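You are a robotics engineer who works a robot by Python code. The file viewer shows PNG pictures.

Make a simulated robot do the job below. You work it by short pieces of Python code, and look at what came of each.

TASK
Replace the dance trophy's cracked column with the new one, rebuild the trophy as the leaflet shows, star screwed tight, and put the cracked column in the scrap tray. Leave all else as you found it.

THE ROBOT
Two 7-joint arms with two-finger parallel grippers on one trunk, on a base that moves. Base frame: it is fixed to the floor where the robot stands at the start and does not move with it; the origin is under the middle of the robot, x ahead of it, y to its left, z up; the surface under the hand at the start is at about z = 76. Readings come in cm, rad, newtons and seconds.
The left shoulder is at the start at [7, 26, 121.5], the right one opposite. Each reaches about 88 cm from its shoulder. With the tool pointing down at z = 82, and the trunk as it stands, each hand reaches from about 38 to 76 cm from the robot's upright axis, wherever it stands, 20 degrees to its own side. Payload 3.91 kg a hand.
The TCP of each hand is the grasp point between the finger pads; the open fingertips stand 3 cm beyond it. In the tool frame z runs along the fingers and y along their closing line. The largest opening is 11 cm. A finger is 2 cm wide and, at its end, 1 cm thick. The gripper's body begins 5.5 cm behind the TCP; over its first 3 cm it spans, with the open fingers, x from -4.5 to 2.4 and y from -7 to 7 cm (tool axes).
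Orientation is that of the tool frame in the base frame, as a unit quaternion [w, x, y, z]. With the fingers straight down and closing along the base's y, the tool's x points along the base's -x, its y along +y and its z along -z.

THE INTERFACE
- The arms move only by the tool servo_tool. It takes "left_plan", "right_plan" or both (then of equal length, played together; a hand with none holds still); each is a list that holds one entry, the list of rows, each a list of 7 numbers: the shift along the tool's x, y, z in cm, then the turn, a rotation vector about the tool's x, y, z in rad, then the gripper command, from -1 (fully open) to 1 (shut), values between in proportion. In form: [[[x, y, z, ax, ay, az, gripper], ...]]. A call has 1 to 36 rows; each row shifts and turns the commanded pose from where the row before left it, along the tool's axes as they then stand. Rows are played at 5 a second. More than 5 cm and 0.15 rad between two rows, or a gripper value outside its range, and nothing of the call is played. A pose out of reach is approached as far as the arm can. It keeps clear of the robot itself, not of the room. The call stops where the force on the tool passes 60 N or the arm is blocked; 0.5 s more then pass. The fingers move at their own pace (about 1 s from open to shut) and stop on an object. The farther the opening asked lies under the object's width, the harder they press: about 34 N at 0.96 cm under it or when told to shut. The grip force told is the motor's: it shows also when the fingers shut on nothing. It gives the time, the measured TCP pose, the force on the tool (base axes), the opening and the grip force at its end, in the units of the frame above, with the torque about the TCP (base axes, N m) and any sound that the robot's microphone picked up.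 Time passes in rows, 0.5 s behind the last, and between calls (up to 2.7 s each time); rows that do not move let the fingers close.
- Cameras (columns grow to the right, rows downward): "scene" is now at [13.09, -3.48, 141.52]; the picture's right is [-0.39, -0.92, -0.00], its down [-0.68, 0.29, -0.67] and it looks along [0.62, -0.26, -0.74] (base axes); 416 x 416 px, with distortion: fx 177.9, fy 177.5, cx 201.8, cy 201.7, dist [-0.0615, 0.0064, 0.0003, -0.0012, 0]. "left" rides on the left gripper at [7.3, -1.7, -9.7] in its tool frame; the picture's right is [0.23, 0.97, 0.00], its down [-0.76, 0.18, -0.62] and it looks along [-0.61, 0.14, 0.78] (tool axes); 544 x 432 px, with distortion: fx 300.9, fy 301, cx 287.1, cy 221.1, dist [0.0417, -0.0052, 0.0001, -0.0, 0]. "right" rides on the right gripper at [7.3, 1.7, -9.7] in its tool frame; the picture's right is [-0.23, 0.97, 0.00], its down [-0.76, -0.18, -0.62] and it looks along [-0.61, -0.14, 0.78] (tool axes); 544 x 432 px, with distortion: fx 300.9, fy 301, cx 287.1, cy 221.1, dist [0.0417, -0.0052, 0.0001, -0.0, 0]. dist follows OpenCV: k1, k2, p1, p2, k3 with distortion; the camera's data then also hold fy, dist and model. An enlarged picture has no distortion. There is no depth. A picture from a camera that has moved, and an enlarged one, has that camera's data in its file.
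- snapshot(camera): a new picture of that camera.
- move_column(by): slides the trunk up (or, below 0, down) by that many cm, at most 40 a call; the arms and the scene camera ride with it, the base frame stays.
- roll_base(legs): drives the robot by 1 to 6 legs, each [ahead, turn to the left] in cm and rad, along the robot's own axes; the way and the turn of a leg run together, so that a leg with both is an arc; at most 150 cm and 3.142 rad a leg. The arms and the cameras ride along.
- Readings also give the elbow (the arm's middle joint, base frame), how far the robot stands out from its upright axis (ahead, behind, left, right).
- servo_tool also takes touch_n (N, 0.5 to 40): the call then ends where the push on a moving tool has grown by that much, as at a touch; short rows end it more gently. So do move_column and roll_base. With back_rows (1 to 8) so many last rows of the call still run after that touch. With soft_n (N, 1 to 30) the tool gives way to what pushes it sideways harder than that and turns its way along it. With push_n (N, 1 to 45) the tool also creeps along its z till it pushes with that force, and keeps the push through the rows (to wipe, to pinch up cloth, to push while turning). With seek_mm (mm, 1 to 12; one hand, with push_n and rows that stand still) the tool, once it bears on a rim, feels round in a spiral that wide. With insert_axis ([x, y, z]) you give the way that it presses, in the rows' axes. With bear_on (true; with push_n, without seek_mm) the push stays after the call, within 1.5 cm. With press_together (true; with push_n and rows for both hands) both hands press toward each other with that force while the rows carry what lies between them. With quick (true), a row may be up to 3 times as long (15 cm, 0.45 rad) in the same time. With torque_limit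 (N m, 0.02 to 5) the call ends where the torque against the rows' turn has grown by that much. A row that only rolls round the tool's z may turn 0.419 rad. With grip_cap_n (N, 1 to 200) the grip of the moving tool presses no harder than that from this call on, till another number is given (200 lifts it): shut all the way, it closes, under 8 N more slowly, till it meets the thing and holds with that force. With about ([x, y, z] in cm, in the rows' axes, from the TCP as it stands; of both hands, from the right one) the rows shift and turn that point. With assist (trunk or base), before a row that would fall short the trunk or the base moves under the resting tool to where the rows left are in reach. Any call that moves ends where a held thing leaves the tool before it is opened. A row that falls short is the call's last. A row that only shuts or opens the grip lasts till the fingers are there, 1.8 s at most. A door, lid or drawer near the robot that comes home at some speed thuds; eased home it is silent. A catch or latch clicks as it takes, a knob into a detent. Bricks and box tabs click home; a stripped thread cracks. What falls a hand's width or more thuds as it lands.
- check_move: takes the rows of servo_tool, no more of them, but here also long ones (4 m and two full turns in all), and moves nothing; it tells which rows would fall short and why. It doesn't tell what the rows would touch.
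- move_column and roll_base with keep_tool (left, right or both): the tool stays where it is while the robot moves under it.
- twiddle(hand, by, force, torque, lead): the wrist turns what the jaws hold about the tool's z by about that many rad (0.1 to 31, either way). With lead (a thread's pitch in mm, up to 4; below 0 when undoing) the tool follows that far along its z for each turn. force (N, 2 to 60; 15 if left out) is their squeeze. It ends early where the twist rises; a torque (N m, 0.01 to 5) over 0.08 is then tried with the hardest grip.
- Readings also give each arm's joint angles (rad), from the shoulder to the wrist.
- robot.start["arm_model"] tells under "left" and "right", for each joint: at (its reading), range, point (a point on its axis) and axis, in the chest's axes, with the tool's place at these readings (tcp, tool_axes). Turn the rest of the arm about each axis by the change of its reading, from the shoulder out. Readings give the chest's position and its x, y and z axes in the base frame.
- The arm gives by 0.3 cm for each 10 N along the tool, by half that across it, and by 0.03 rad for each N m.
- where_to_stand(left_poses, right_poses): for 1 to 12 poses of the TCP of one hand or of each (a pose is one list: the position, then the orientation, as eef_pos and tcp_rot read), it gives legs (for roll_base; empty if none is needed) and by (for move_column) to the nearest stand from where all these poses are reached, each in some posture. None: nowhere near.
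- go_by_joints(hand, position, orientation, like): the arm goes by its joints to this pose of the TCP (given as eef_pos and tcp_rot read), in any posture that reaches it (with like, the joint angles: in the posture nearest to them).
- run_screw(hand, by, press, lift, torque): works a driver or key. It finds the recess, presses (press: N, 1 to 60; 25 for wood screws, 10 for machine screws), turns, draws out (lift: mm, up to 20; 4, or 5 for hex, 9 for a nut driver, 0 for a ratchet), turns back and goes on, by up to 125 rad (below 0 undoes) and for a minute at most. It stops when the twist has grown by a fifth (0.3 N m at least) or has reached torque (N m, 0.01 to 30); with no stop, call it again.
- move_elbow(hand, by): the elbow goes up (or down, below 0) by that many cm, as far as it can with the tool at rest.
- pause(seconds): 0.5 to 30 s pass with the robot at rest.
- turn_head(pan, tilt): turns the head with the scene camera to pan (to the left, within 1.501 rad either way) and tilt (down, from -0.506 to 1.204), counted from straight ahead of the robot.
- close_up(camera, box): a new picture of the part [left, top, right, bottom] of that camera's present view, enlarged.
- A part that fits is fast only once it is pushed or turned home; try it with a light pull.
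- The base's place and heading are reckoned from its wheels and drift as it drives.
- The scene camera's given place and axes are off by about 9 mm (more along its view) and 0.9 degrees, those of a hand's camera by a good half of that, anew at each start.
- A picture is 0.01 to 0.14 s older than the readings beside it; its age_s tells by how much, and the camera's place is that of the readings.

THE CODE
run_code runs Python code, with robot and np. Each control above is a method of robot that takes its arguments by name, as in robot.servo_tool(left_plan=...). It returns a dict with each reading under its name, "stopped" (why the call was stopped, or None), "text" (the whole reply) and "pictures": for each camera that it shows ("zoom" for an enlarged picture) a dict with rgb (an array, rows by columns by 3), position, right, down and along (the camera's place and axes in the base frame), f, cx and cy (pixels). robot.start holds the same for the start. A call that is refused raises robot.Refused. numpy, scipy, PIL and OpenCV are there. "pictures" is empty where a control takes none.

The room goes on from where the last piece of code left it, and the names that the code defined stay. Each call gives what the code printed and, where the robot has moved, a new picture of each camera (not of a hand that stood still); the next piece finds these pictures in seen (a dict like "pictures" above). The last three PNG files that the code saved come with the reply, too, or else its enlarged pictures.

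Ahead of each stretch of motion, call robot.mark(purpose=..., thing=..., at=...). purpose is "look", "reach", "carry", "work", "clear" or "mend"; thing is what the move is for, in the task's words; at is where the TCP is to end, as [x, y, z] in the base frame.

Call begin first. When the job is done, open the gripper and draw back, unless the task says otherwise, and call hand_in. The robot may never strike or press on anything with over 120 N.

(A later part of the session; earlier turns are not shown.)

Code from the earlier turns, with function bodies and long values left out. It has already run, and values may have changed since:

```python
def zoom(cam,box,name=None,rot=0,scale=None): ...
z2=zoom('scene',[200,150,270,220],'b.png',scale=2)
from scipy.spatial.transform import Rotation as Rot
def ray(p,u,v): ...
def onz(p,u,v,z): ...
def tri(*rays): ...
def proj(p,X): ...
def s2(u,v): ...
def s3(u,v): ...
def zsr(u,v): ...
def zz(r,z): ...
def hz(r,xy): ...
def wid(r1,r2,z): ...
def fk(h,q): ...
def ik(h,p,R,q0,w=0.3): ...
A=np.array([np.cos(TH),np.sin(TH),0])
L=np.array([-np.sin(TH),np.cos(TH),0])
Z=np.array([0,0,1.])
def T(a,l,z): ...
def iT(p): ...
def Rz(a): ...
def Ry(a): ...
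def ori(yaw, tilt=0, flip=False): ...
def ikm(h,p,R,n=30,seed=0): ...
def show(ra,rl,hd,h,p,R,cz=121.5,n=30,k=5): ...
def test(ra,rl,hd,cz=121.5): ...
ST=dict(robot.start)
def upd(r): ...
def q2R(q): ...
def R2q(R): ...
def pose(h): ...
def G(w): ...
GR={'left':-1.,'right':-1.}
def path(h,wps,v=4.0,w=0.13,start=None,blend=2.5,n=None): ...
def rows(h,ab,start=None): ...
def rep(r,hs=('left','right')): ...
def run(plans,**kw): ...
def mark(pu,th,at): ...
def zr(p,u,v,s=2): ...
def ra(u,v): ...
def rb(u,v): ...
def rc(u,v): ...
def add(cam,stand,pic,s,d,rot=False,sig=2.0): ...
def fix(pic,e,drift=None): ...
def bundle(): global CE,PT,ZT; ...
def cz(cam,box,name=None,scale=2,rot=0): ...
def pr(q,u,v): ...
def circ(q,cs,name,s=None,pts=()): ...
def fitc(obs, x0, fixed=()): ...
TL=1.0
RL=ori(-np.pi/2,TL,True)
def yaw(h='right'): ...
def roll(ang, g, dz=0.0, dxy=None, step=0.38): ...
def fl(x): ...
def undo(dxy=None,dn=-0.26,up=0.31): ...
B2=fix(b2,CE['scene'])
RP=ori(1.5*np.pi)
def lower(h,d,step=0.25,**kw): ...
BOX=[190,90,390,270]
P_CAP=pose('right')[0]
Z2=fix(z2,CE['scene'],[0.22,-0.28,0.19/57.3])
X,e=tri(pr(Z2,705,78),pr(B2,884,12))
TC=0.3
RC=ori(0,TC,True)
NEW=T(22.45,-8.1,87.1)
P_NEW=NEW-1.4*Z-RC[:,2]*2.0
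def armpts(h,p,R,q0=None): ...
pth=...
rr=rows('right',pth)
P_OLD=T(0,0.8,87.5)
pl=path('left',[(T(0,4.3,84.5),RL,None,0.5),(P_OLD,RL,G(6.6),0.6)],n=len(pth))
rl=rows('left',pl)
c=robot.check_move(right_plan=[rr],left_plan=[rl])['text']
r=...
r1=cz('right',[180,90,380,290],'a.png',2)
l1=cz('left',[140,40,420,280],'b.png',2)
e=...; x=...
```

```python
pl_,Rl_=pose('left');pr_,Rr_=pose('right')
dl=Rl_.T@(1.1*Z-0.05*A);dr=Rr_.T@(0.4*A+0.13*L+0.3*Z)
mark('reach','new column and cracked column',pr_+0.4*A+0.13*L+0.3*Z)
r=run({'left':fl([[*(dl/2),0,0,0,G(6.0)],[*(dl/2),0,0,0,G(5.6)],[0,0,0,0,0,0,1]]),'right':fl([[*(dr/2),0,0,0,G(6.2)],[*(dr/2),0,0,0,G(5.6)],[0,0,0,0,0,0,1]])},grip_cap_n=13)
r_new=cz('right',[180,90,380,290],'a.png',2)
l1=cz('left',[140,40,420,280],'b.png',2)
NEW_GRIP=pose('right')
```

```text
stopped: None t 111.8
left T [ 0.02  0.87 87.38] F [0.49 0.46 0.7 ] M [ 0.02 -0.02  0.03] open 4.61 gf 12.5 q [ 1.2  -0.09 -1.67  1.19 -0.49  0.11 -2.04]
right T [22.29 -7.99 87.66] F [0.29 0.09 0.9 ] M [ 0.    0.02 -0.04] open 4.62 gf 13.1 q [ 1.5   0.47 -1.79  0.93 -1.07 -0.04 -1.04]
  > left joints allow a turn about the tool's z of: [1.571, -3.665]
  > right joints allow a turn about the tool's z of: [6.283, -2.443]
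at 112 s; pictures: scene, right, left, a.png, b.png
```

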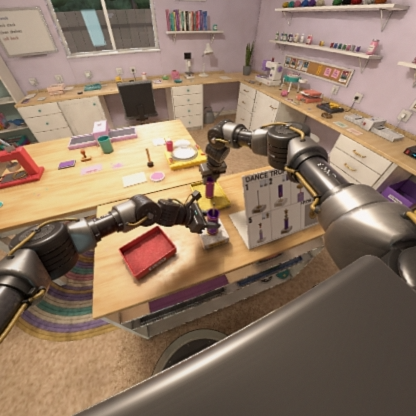

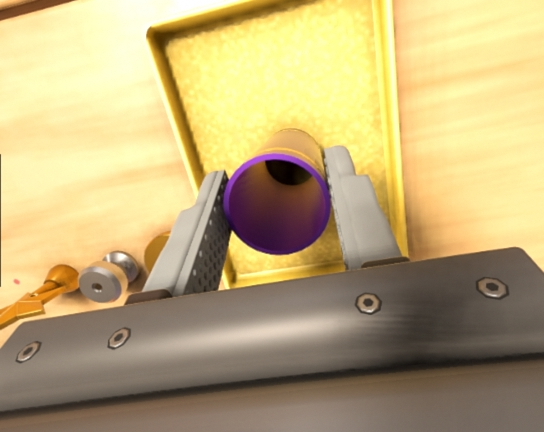

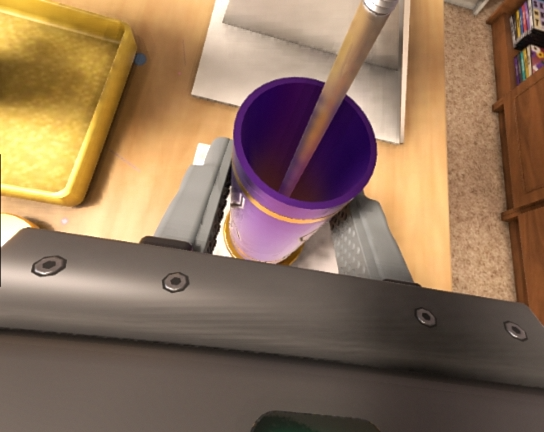

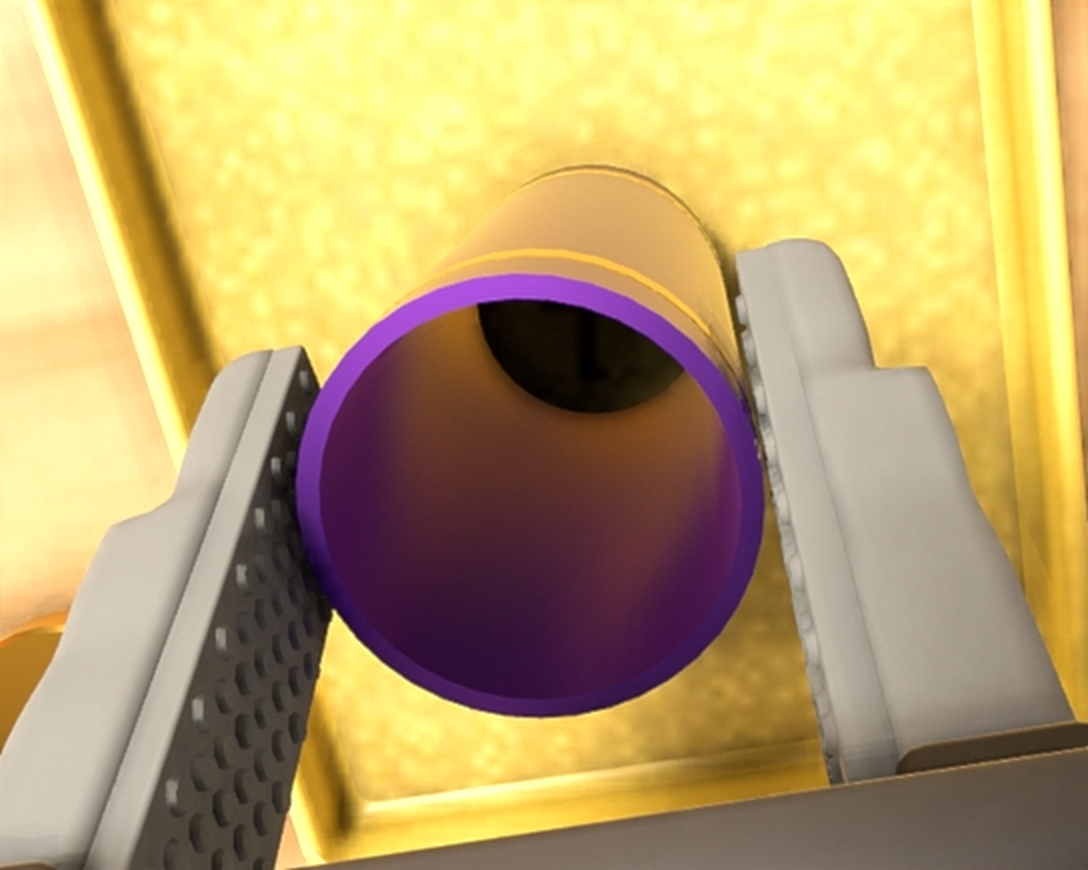

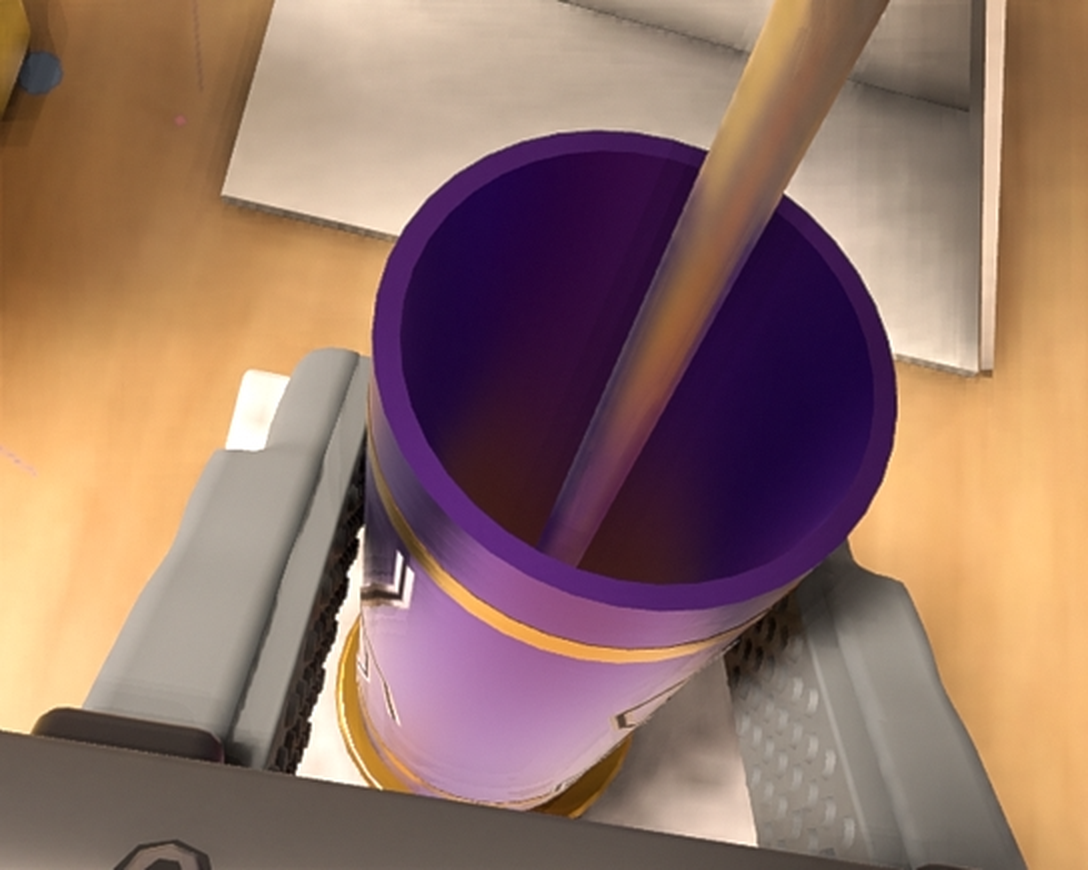

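```python
p0,R0l=pose('left')
P_SCR=T(1.0,26.8,83.7)
pth=path('left',[(p0+2*Z,None,None,1.2),(p0+20*Z,None,None,4),(T(0.7,20,104),None,None,4.5),(P_SCR+7*Z,None,None,4),(P_SCR+0.8*Z,None,None,2.2)],blend=2)
rl=rows('left',pth);c=robot.check_move(left_plan=[rl])['text'];print(len(rl),c)
for p,R,g in pth: print(iT(p),end='')
mark('carry','cracked column',P_SCR)
if 'every' in c:
    r=run({'left':rl})
    if not r['stopped']: r=lower('left',1.5,0.22,touch_n=2.5)
s1=cz('scene',[105,200,185,280],'a.png',2.2)
s2_=cz('scene',[180,190,245,255],'b.png',2.2)
```

```text
20 every row is in reach
[ 0.02  0.87 87.66][ 0.02  0.87 88.5 ][ 0.02  0.87 90.56][ 0.02  0.87 94.08][ 0.02  0.87 97.88][  0.02   0.87 101.68][  0.03   1.17 105.15][  0.1    3.26 106.68][  0.24   7.13 106.27][  0.4   11.53 105.5 ][  0.55  15.71 104.76][  0.68  19.28 103.36][  0.77  21.67 100.72][ 0.85 23.4  97.35][ 0.93 25.12 93.98][ 0.98 26.37 90.97][ 1.   26.8  88.47][ 1.   26.8  86.41][ 1.   26.8  84.97][ 1.  26.8 84.5]stopped: None t 116.1
left T [ 0.89 26.74 84.44] F [-0.43  0.39  0.3 ] M [-0.02  0.01  0.  ] open 4.59 gf 12.9 q [ 1.14  0.51 -1.6   1.53 -0.56  0.27 -2.26]
  > left joints allow a turn about the tool's z of: [1.222, -5.585]
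stopped: stopped in row 6 (left hand): the force on the tool changed by as much as was asked; the commanded pose now lies on the row's line, as far along as the tool got t 117.7
left T [ 0.75 26.87 83.66] F [-0.97  0.44  1.  ] M [-0.03 -0.01  0.  ] open 4.59 gf 12.3 q [ 1.13  0.5  -1.6   1.51 -0.55  0.27 -2.27]
  > left joints allow a turn about the tool's z of: [1.222, -5.76]
  > stopped in row 6 (left hand): the force on the tool changed by as much as was asked; the commanded pose now lies on the row's line, as far along as the tool got
at 118 s; pictures: scene, left, a.png, b.png
```

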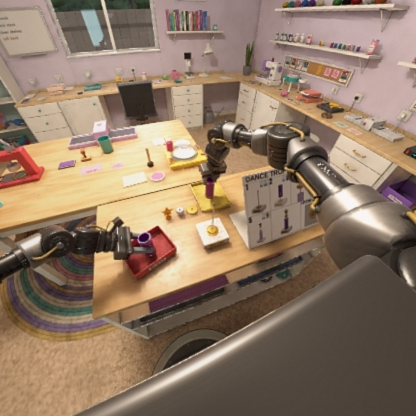

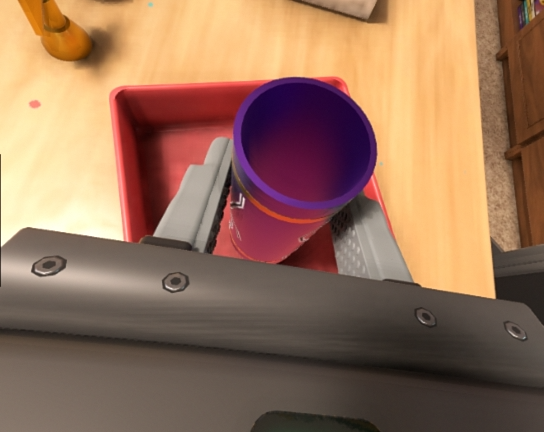

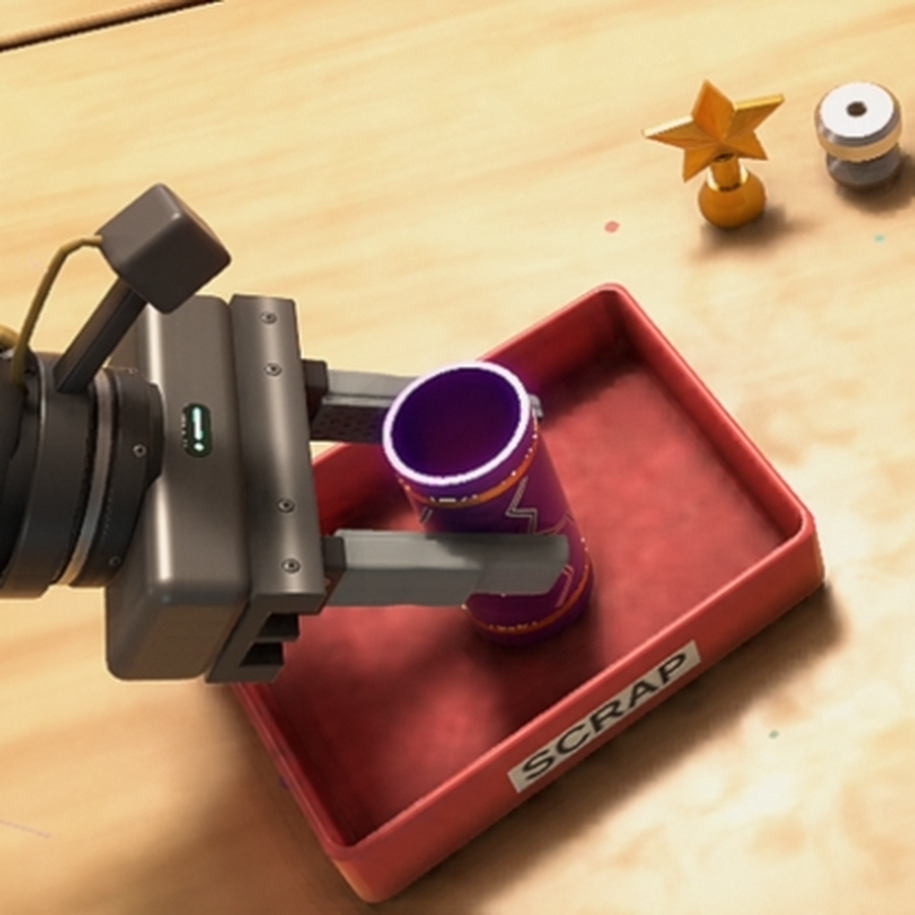

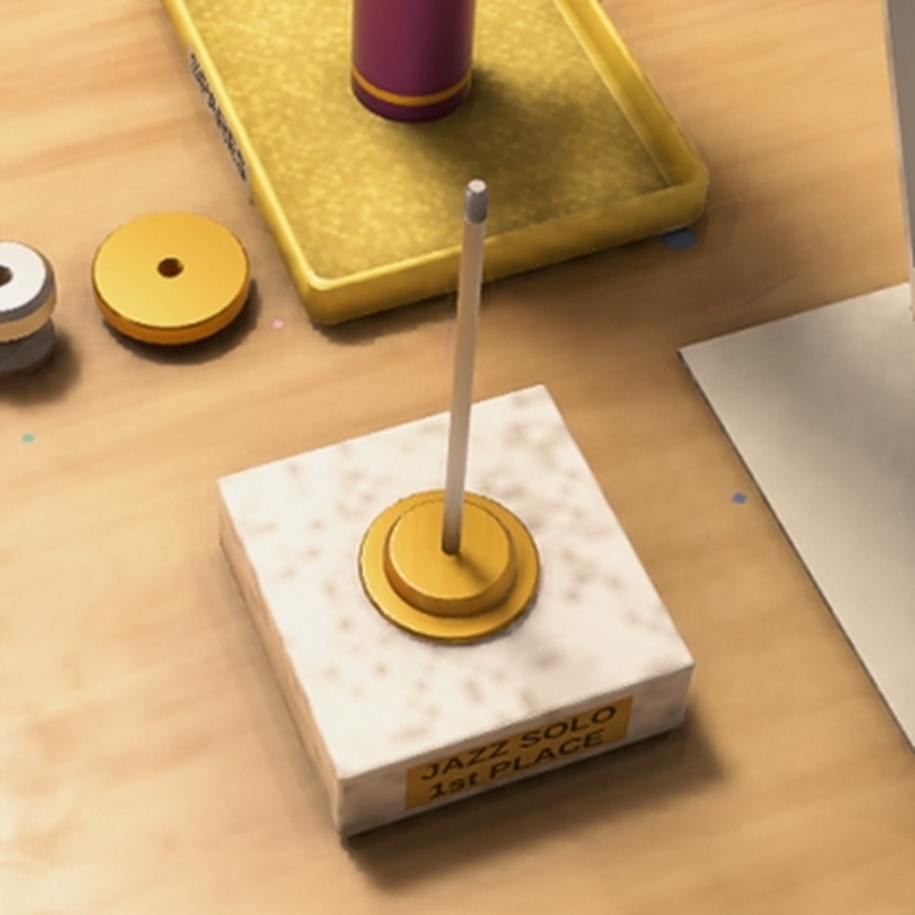

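```python
s_bare=s2_
RL2=ori(-1.2,TL,True)
p0,R0l=pose('left')
mark('clear','cracked column',T(-8,29,97))
r=run({'left':[[0,0,0,0,0,0,G(7.4)]]})
pth=path('left',[(p0+2.5*L+8*Z,None,None,2.5),(T(-8,29,97),RL2,None,3)],blend=2)
r=run({'left':rows('left',pth)})
x,e=fitc([(r_new,[(296,485),(320,390),(400,306),(520,274),(630,298),(725,380),(764,495),(730,612),(640,693),(535,717),(420,686),(330,600)])],[22,-8,87,2.3],fixed=(3,));print('new top',x,e);NEWT=x
xb,e=fitc([(r_new,[(478,308),(490,352),(530,394),(595,413),(650,399),(684,372)])],[22,-8,76.05,2.05],fixed=(2,));print('bottom',xb,e)
print(iT(NEW_GRIP[0]),iT(pose('right')[0]))
print('boss',fitc([(s_bare,[(388,548),(402,514),(450,497),(498,513),(514,550),(497,586),(452,601),(405,585)])],[0,0,80.4,2.0],fixed=(2,)))
print('collar',fitc([(s_bare,[(361,565),(385,512),(538,565),(515,513),(510,620),(450,640),(388,618)])],[0,0,79.8,2.65],fixed=(2,)))
print('rod tip',iT(hz(pr(s_bare,477,186),T(0.05,0,0)[:2])))
```

```text
stopped: None t 118.5
left T [ 0.76 26.87 83.64] F [ 0.03 -1.14  0.2 ] M [ 0.02 -0.01  0.01] open 7.42 gf 0.2 q [ 1.13  0.5  -1.6   1.51 -0.55  0.27 -2.27]
  > left joints allow a turn about the tool's z of: [1.222, -5.76]
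stopped: None t 120.7
left T [-7.86 28.93 97.11] F [ 0.2  -0.67  0.7 ] M [-0.02  0.01 -0.01] open 7.42 gf 0.1 q [ 1.17  0.76 -1.46  2.28 -0.56 -0.39 -1.72]
  > left joints allow a turn about the tool's z of: [1.222, -4.712]
new top [22.46 -7.85 87.01  2.3 ] 0.008495626709254814
bottom [22.52 -7.85 76.05  2.06] 0.011166497052494343
[22.29 -7.99 87.66] [22.29 -7.97 87.66]
boss (array([ 0.05, -0.2 , 80.4 ,  1.86]), 0.02721002446677023)
collar (array([-0.05, -0.15, 79.8 ,  2.64]), 0.03827129253412393)
rod tip [-0.01 -0.13 96.19]
at 121 s; pictures: scene, left
```

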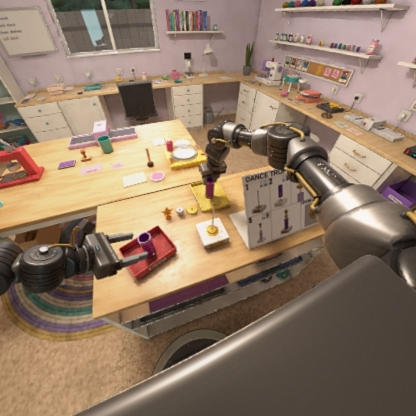

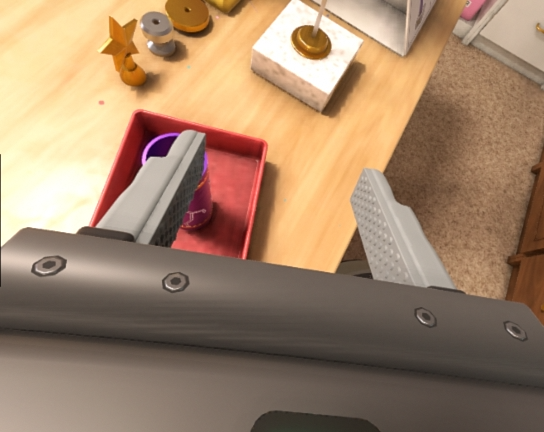

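```python
p0,Rr_=pose('right')
P_COL=T(-0.12,-0.05,91.4)
pth=path('right',[(p0+5*Z-0.8*A,None,None,2.2),(T(9,-2,110.3),None,None,4.2),(P_COL+19.3*Z,None,None,3.2),(P_COL+6*Z,None,None,2.8),(P_COL+1.5*Z,None,None,1.5)],blend=2)
rr=rows('right',pth);c=robot.check_move(right_plan=[rr])['text'];print(len(rr),c)
for p,R,g in pth: print(iT(p),end='')
mark('carry','new column',P_COL)
if 'every' in c: r=run({'right':rr})
s1=cz('scene',[190,205,240,255],'a.png',2.2)
r1=cz('right',[180,90,380,290],'b.png',2)
l1=cz('left',[260,0,360,80],'c.png',2)
```

```text
21 every row is in reach
[22.21 -7.97 88.17][21.95 -7.97 89.73][21.47 -7.88 91.85][20.05 -7.28 94.61][17.93 -6.27 97.69][ 15.59  -5.15 100.99][ 13.38  -4.09 104.12][ 11.16  -3.03 107.25][  8.61  -2.05 109.63][  5.83  -1.32 110.44][  2.74  -0.66 110.57][  0.61  -0.21 109.93][ -0.12  -0.05 107.83][ -0.12  -0.05 105.17][ -0.12  -0.05 102.51][-0.12 -0.05 99.72][-0.12 -0.05 97.46][-0.12 -0.05 95.71][-0.12 -0.05 94.29][-0.12 -0.05 93.22][-0.12 -0.05 92.9 ]stopped: None t 125.2
right T [ 0.02 -0.12 92.99] F [-0.02 -0.63 -1.3 ] M [-0.01  0.05  0.  ] open 4.62 gf 12.6 q [ 1.83  0.6  -2.1   2.13 -1.11 -0.31 -0.04]
  > right joints allow a turn about the tool's z of: [2.967, -2.967]
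at 125 s; pictures: scene, right, a.png, b.png, c.png
```

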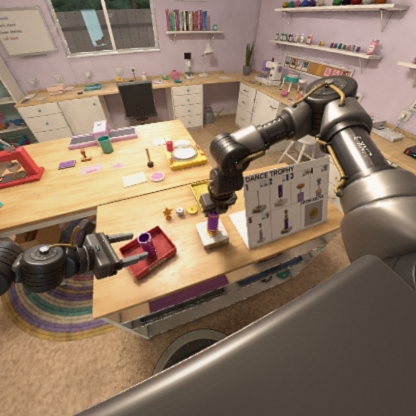

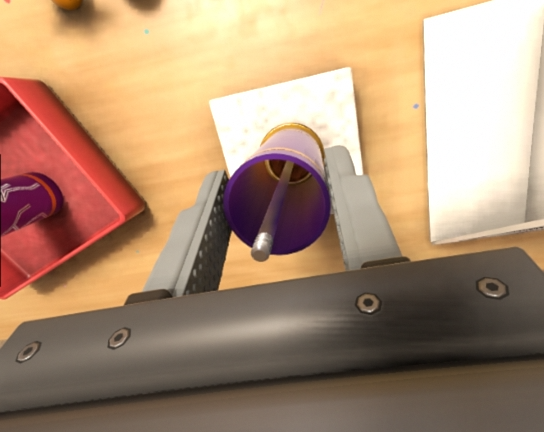

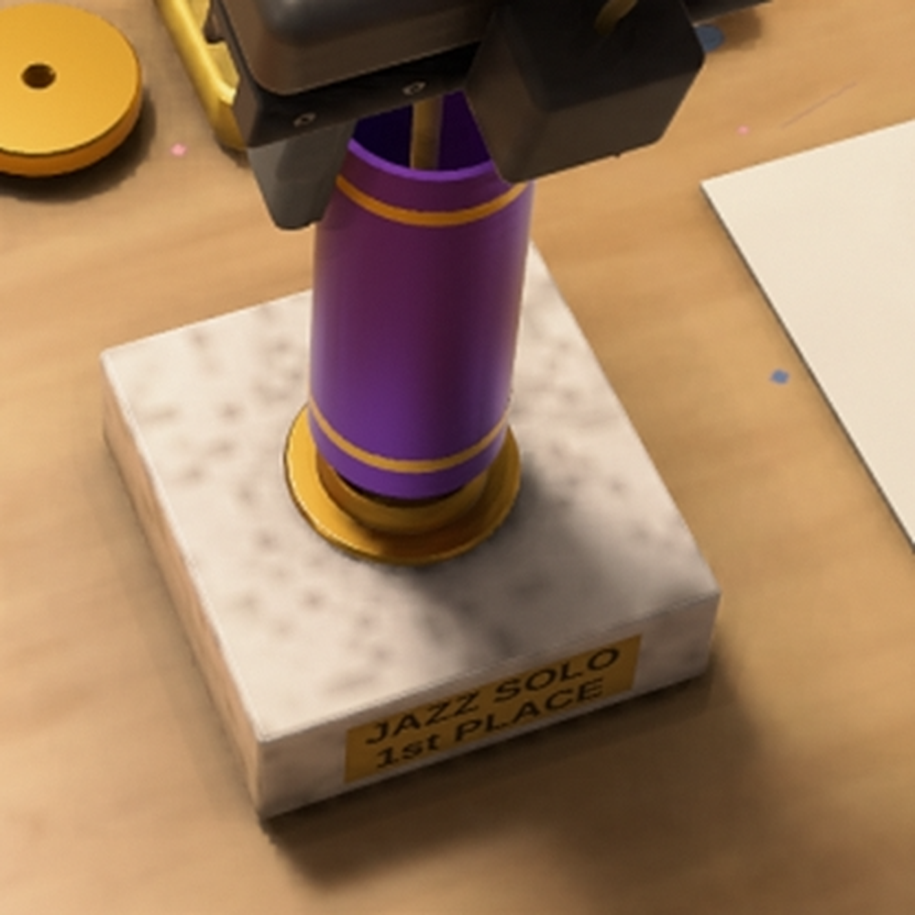

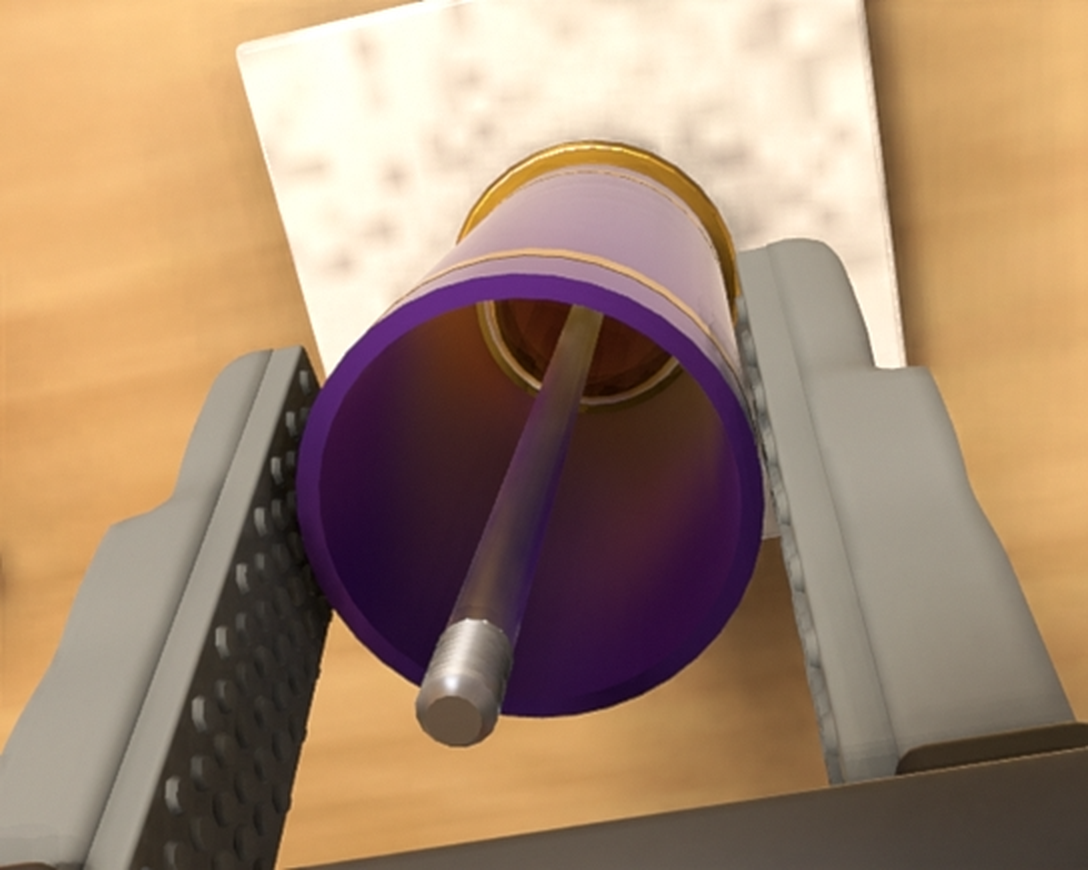

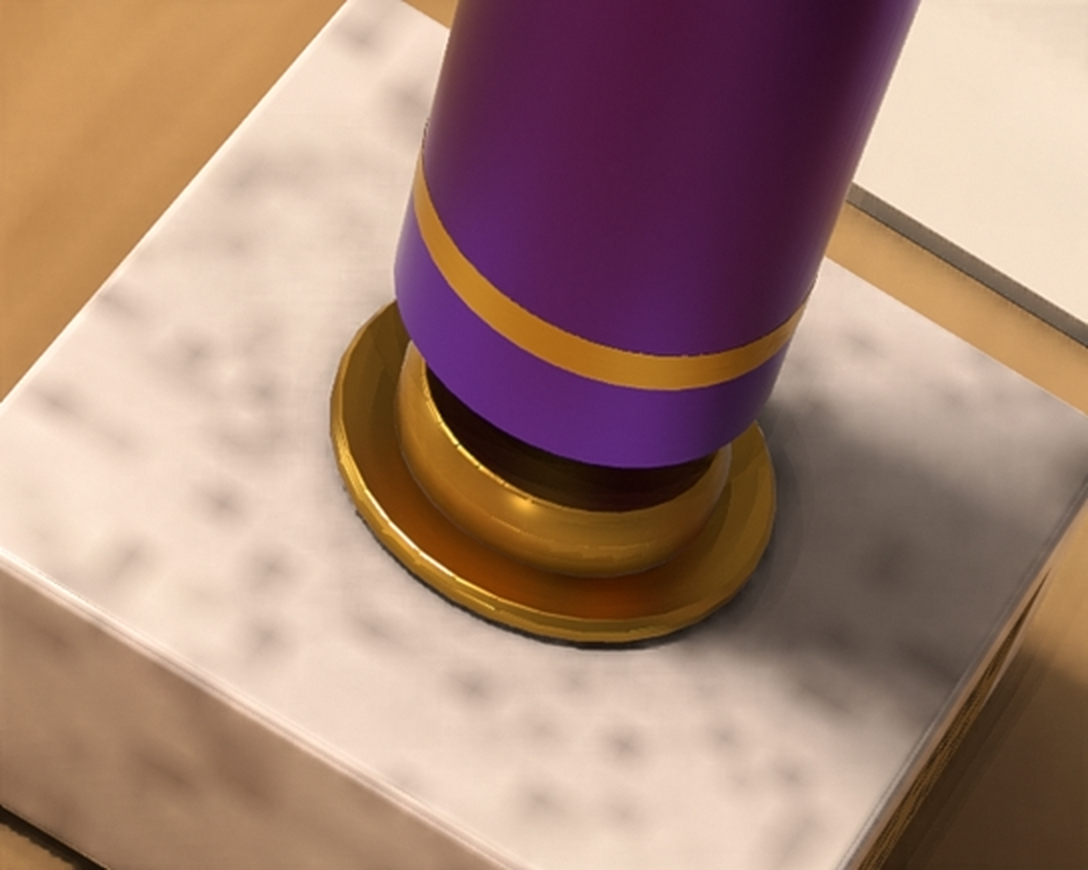

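```python
zb_=iT(pose('right')[0])[2]-11.6
print('R col',fitc([(r1,[(478,308),(490,352),(530,394),(595,413),(650,399),(684,372)])],[0,0,zb_,2.06],fixed=(2,3)))
print('R collar',fitc([(r1,[(457,240),(480,196),(530,156),(595,141),(660,158),(715,205),(738,270)])],[0,0,79.7,2.65],fixed=(2,)))
print('R rodtip',iT(zz(pr(r1,452,720),96.15)))
print('L col',fitc([(l1,[(394,275),(410,338),(470,405),(550,450),(635,467),(710,455),(762,415)])],[0,0,zb_,2.3],fixed=(2,3)))
print('L boss',fitc([(l1,[(398,410),(415,470),(470,530),(545,567),(610,577),(680,556),(722,505)])],[0,0,79.8,1.95],fixed=(2,)))
print('S col',fitc([(s1,[(309,415),(325,460),(365,489),(410,498),(460,487),(497,458)])],[0,0,zb_,2.3],fixed=(2,3)))
print('S boss',fitc([(s1,[(318,468),(335,508),(400,535),(460,517),(488,478)])],[0,0,79.8,1.95],fixed=(2,)))
```

```text
R col (array([ 0.25, -0.08, 81.39,  2.06]), 0.014108194675616484)
R collar (array([ 0.04,  0.07, 79.7 ,  2.7 ]), 0.008720459626650686)
R rodtip [-0.01  0.09 96.15]
L col (array([ 0.14, -0.64, 81.39,  2.3 ]), 0.011057789688489689)
L boss (array([-0.05, -0.56, 79.8 ,  2.  ]), 0.009254579286852428)
S col (array([ 0.14, -0.31, 81.39,  2.3 ]), 0.029361009075195312)
S boss (array([-0.1 , -0.13, 79.8 ,  1.95]), 0.026316334742131128)
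at 125 s; pictures: none, as the robot has not moved
```

```python
Rr_=pose('right')[1]
d0=Rr_.T@(-0.21*A+0.13*L-0.3*Z);dn=Rr_.T@(-Z)
mark('carry','new column',P_COL)
r=run({'right':fl([[*d0,0,0,0,1]]+[[*(dn*0.22),0,0,0,1]]*8)},touch_n=4)
l1=cz('left',[260,0,360,80],'c.png',2)
r1=cz('right',[180,90,380,290],'b.png',2)
```

```text
stopped: stopped in row 9 (right hand): the force on the tool changed by as much as was asked; the commanded pose now lies on the row's line, as far along as the tool got t 127.6
right T [-0.15  0.13 91.29] F [0.41 0.02 0.3 ] M [-0.02 -0.02 -0.01] open 4.62 gf 13.1 q [ 1.79  0.58 -2.11  2.13 -1.11 -0.35 -0.04]
  > right joints allow a turn about the tool's z of: [2.967, -2.967]
  > stopped in row 9 (right hand): the force on the tool changed by as much as was asked; the commanded pose now lies on the row's line, as far along as the tool got
at 128 s; pictures: scene, right, c.png, b.png
```

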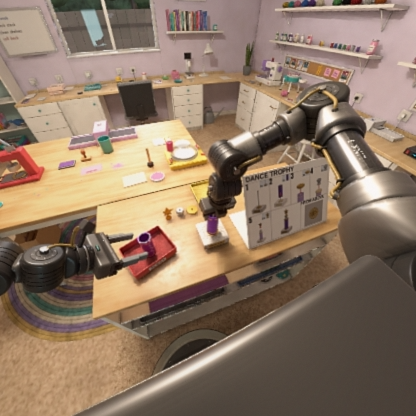

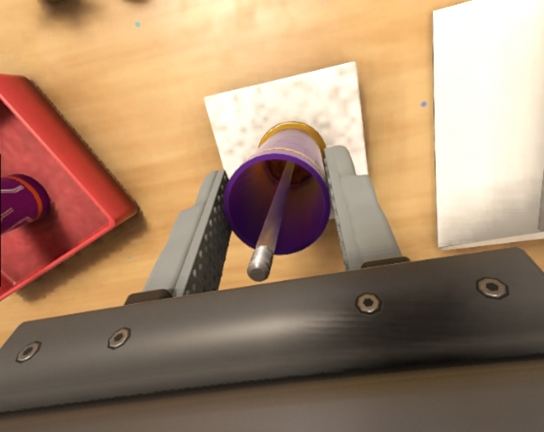

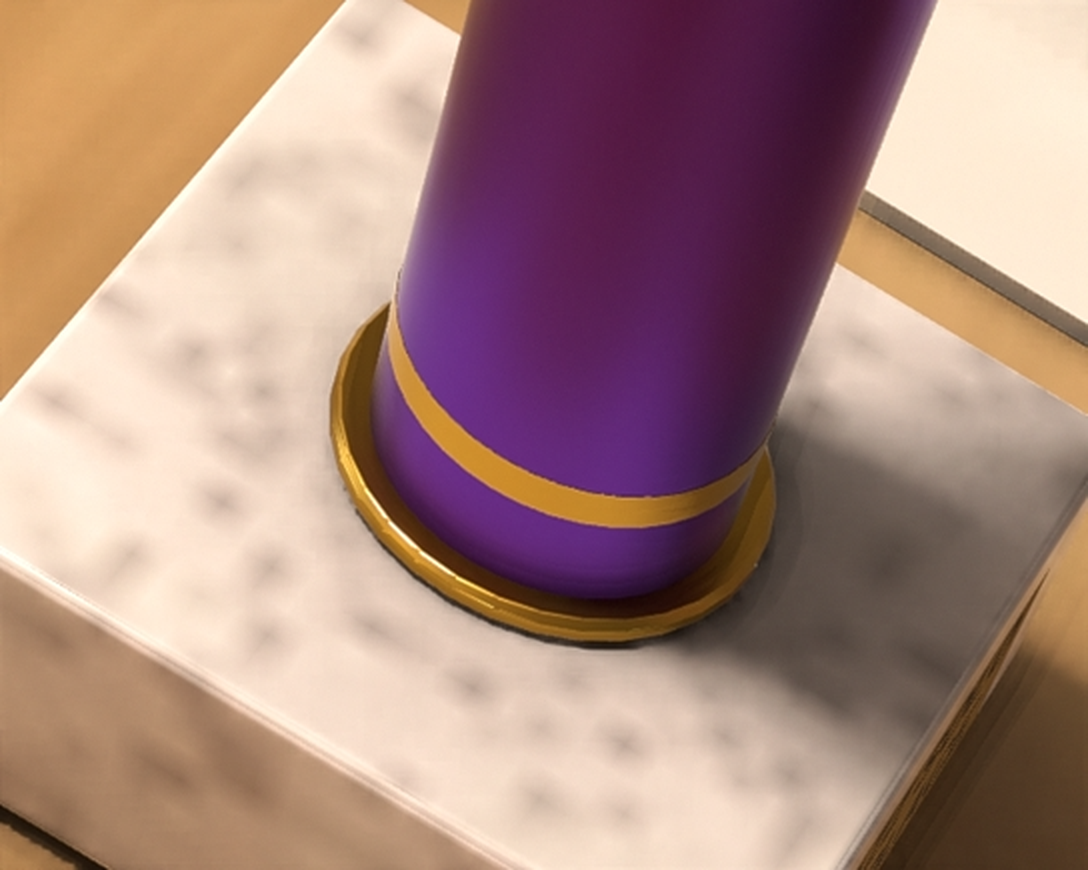

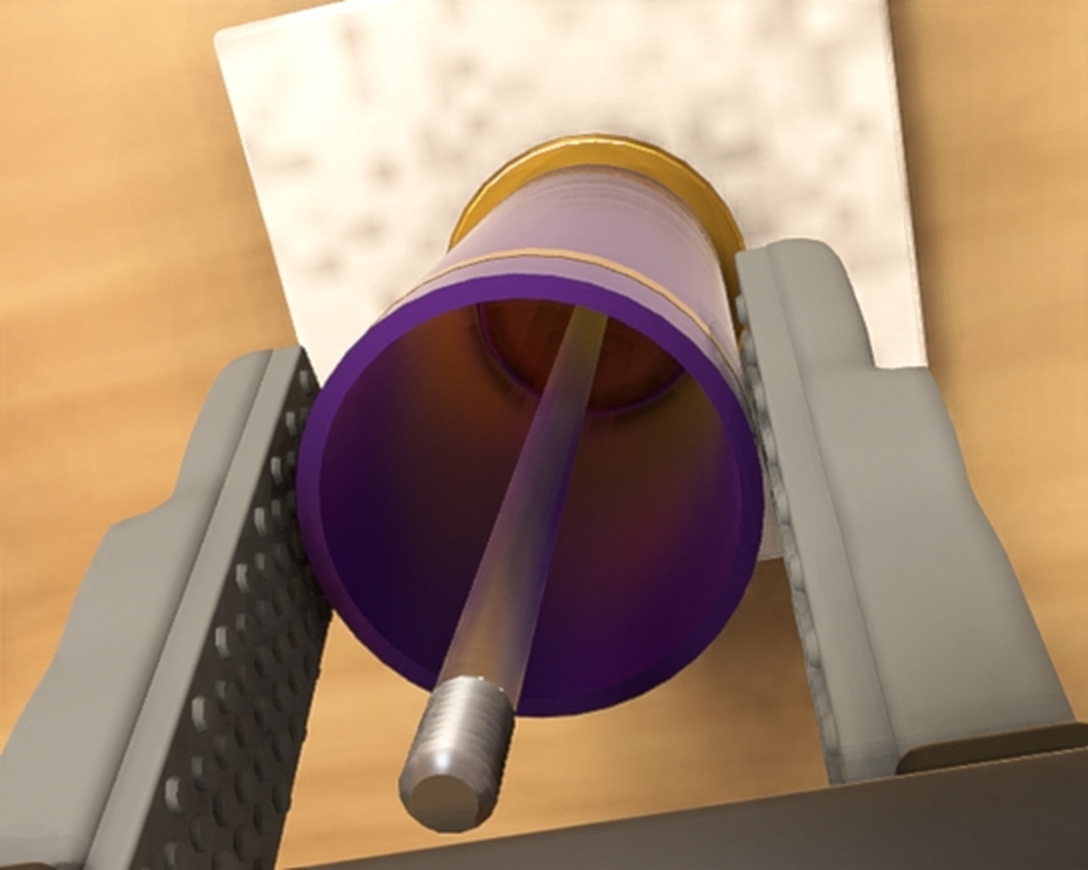

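```python
p0,Rr_=pose('right')
mark('clear','new column',p0+9*Z)
r=run({'right':[[0,0,0,0,0,0,G(6.8)]]})
P_CAP=T(15.96,3.7,79.27)
mark('reach','cap',P_CAP)
pth=path('right',[(p0+10*Z,None,None,3),(T(14,3.4,95),ori(1.5*np.pi-.3),None),(P_CAP+5*Z,RP,None,3.5),(P_CAP,RP,None,1.8)],blend=2,w=0.14)
rr=rows('right',pth);c=robot.check_move(right_plan=[rr])['text'];print(len(rr),c)
for p,R,g in pth: print(iT(p),end='')
if 'every' in c: r=run({'right':rr})
r1=cz('right',BOX,'b.png',2)
s1=cz('scene',[185,195,240,250],'a.png',2.2)
```

```text
stopped: None t 128.1
right T [-0.4   0.24 91.34] F [0.16 0.15 0.5 ] M [-0.    0.01 -0.03] open 6.81 gf 0.0 q [ 1.79  0.59 -2.11  2.12 -1.11 -0.34 -0.04]
  > right joints allow a turn about the tool's z of: [2.967, -2.967]
21 every row is in reach
[-0.38  0.23 92.12][-0.33  0.21 94.24][-0.25  0.17 97.21][-0.06  0.17 99.73][  0.79   0.35 100.74][  2.25   0.68 100.22][ 3.69  1.02 99.58][ 5.22  1.37 98.91][ 6.74  1.72 98.23][ 8.18  2.05 97.59][ 9.7   2.41 96.91][11.15  2.74 96.27][12.67  3.09 95.58][13.91  3.36 94.05][14.67  3.5  91.34][15.29  3.6  87.93][15.78  3.67 84.87][15.96  3.7  82.71][15.96  3.7  80.92][15.96  3.7  79.69][15.96  3.7  79.27]stopped: None t 132.7
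right T [16.11  3.57 79.31] F [0.52 0.37 0.2 ] M [ 0.02  0.02 -0.01] open 6.81 gf 0.1 q [ 1.48  0.12 -2.27  0.77 -0.97  0.42 -2.26]
  > right joints allow a turn about the tool's z of: [6.109, -0.873]
at 133 s; pictures: scene, right, b.png, a.png
```

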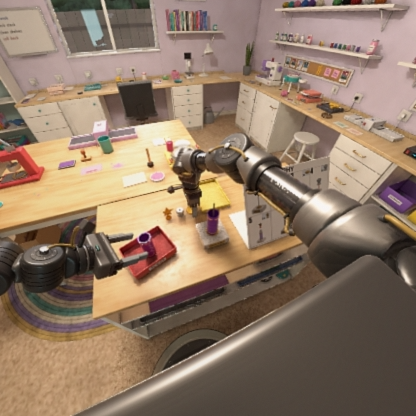

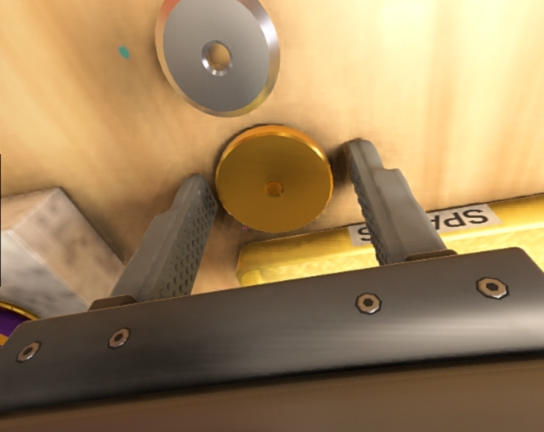

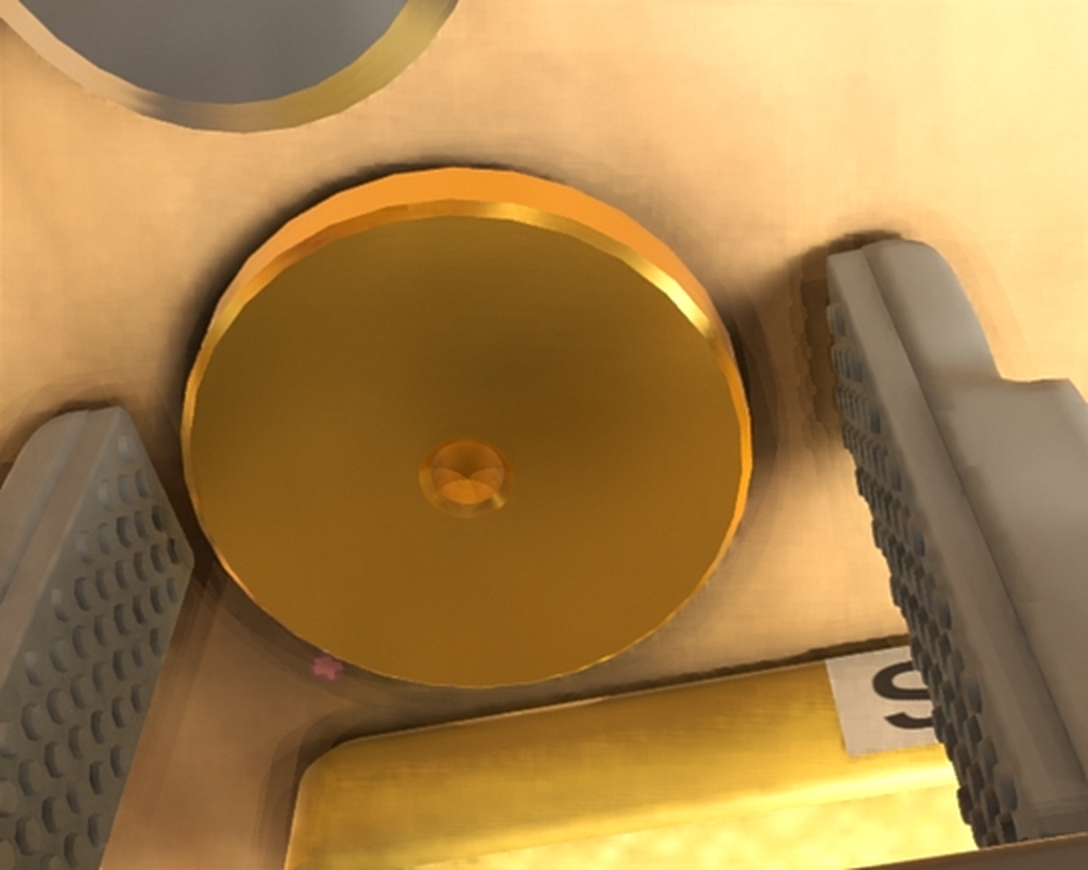

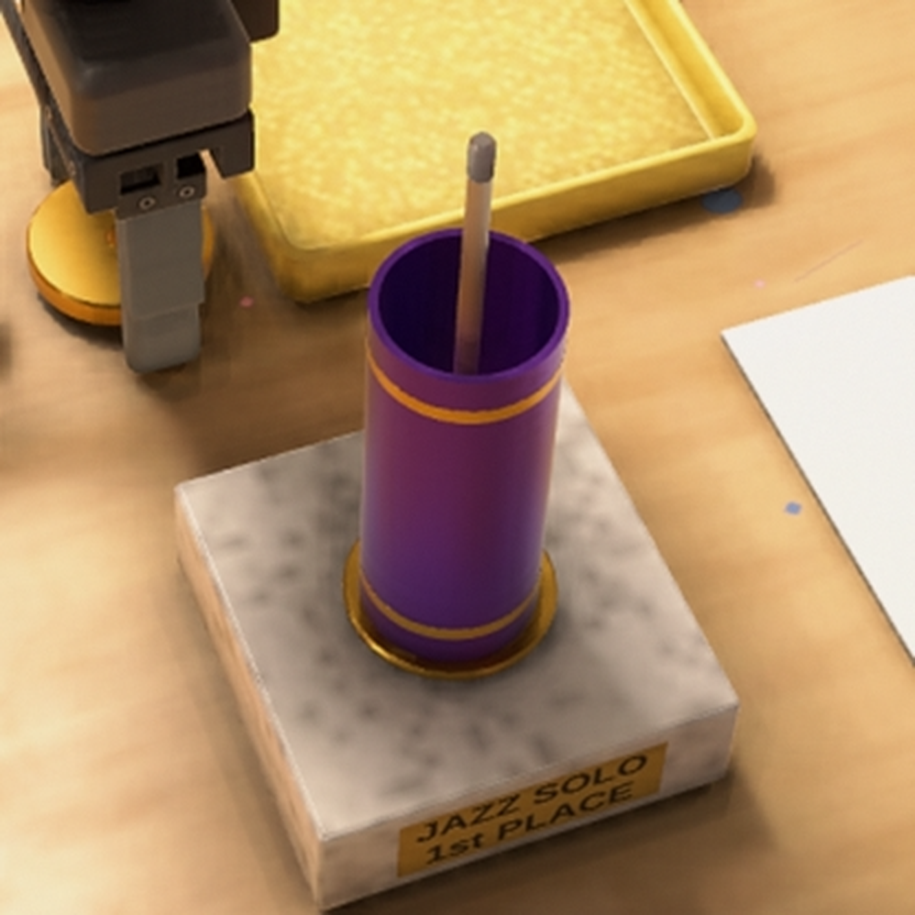

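```python
Rr_=pose('right')[1];d0=Rr_.T@(-0.15*A+0.1*L)
mark('carry','cap',T(0,0,93.6))
r=run({'right':fl([[*d0,0,0,0,G(6.0)],[0,0,0,0,0,0,1]])},grip_cap_n=18)
r_cap2=cz('right',BOX,'a.png',2)
p0=pose('right')[0]
pth=path('right',[(p0+4*Z,None,None,2),(T(13.5,3.1,101),RP,None),(T(0.05,-0.05,102.5),RP,None,3.5),(T(0.05,-0.05,100.4),RP,None,1.0)],blend=2)
rr=rows('right',pth);c=robot.check_move(right_plan=[rr])['text'];print(len(rr),c)
for p,R,g in pth: print(iT(p),end='')
if 'every' in c and abs(ST['right_opening']-5.3)<.2: r=run({'right':rr})
r1=cz('right',[190,30,390,250],'b.png',2)
s1=cz('scene',[190,185,240,235],'c.png',2.2)
```

```text
stopped: None t 133.9
right T [16.01  3.68 79.18] F [-0.42 -0.34  0.  ] M [-0.01  0.03 -0.02] open 5.32 gf 15.0 q [ 1.48  0.12 -2.27  0.78 -0.96  0.41 -2.26]
  > right joints allow a turn about the tool's z of: [6.109, -0.873]
15 every row is in reach
[16.01  3.68 79.71][16.01  3.68 81.13][15.88  3.65 83.59][15.5   3.56 86.81][14.95  3.43 90.72][14.42  3.31 94.44][13.8   3.17 98.26][ 12.21   2.8  100.64][  9.21   2.1  101.48][  6.02   1.35 101.83][  2.7    0.57 102.19][  0.62   0.08 102.09][  0.05  -0.05 101.33][  0.05  -0.05 100.64][  0.05  -0.05 100.4 ]stopped: None t 137.3
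right T [ -0.07  -0.05 100.41] F [ 0.79  0.14 -0.7 ] M [0.04 0.   0.03] open 5.32 gf 16.1 q [ 1.98  0.58 -2.02  1.96 -1.24  0.23 -1.74]
  > right joints allow a turn about the tool's z of: [4.712, -1.222]
at 137 s; pictures: scene, right, a.png, b.png, c.png
```

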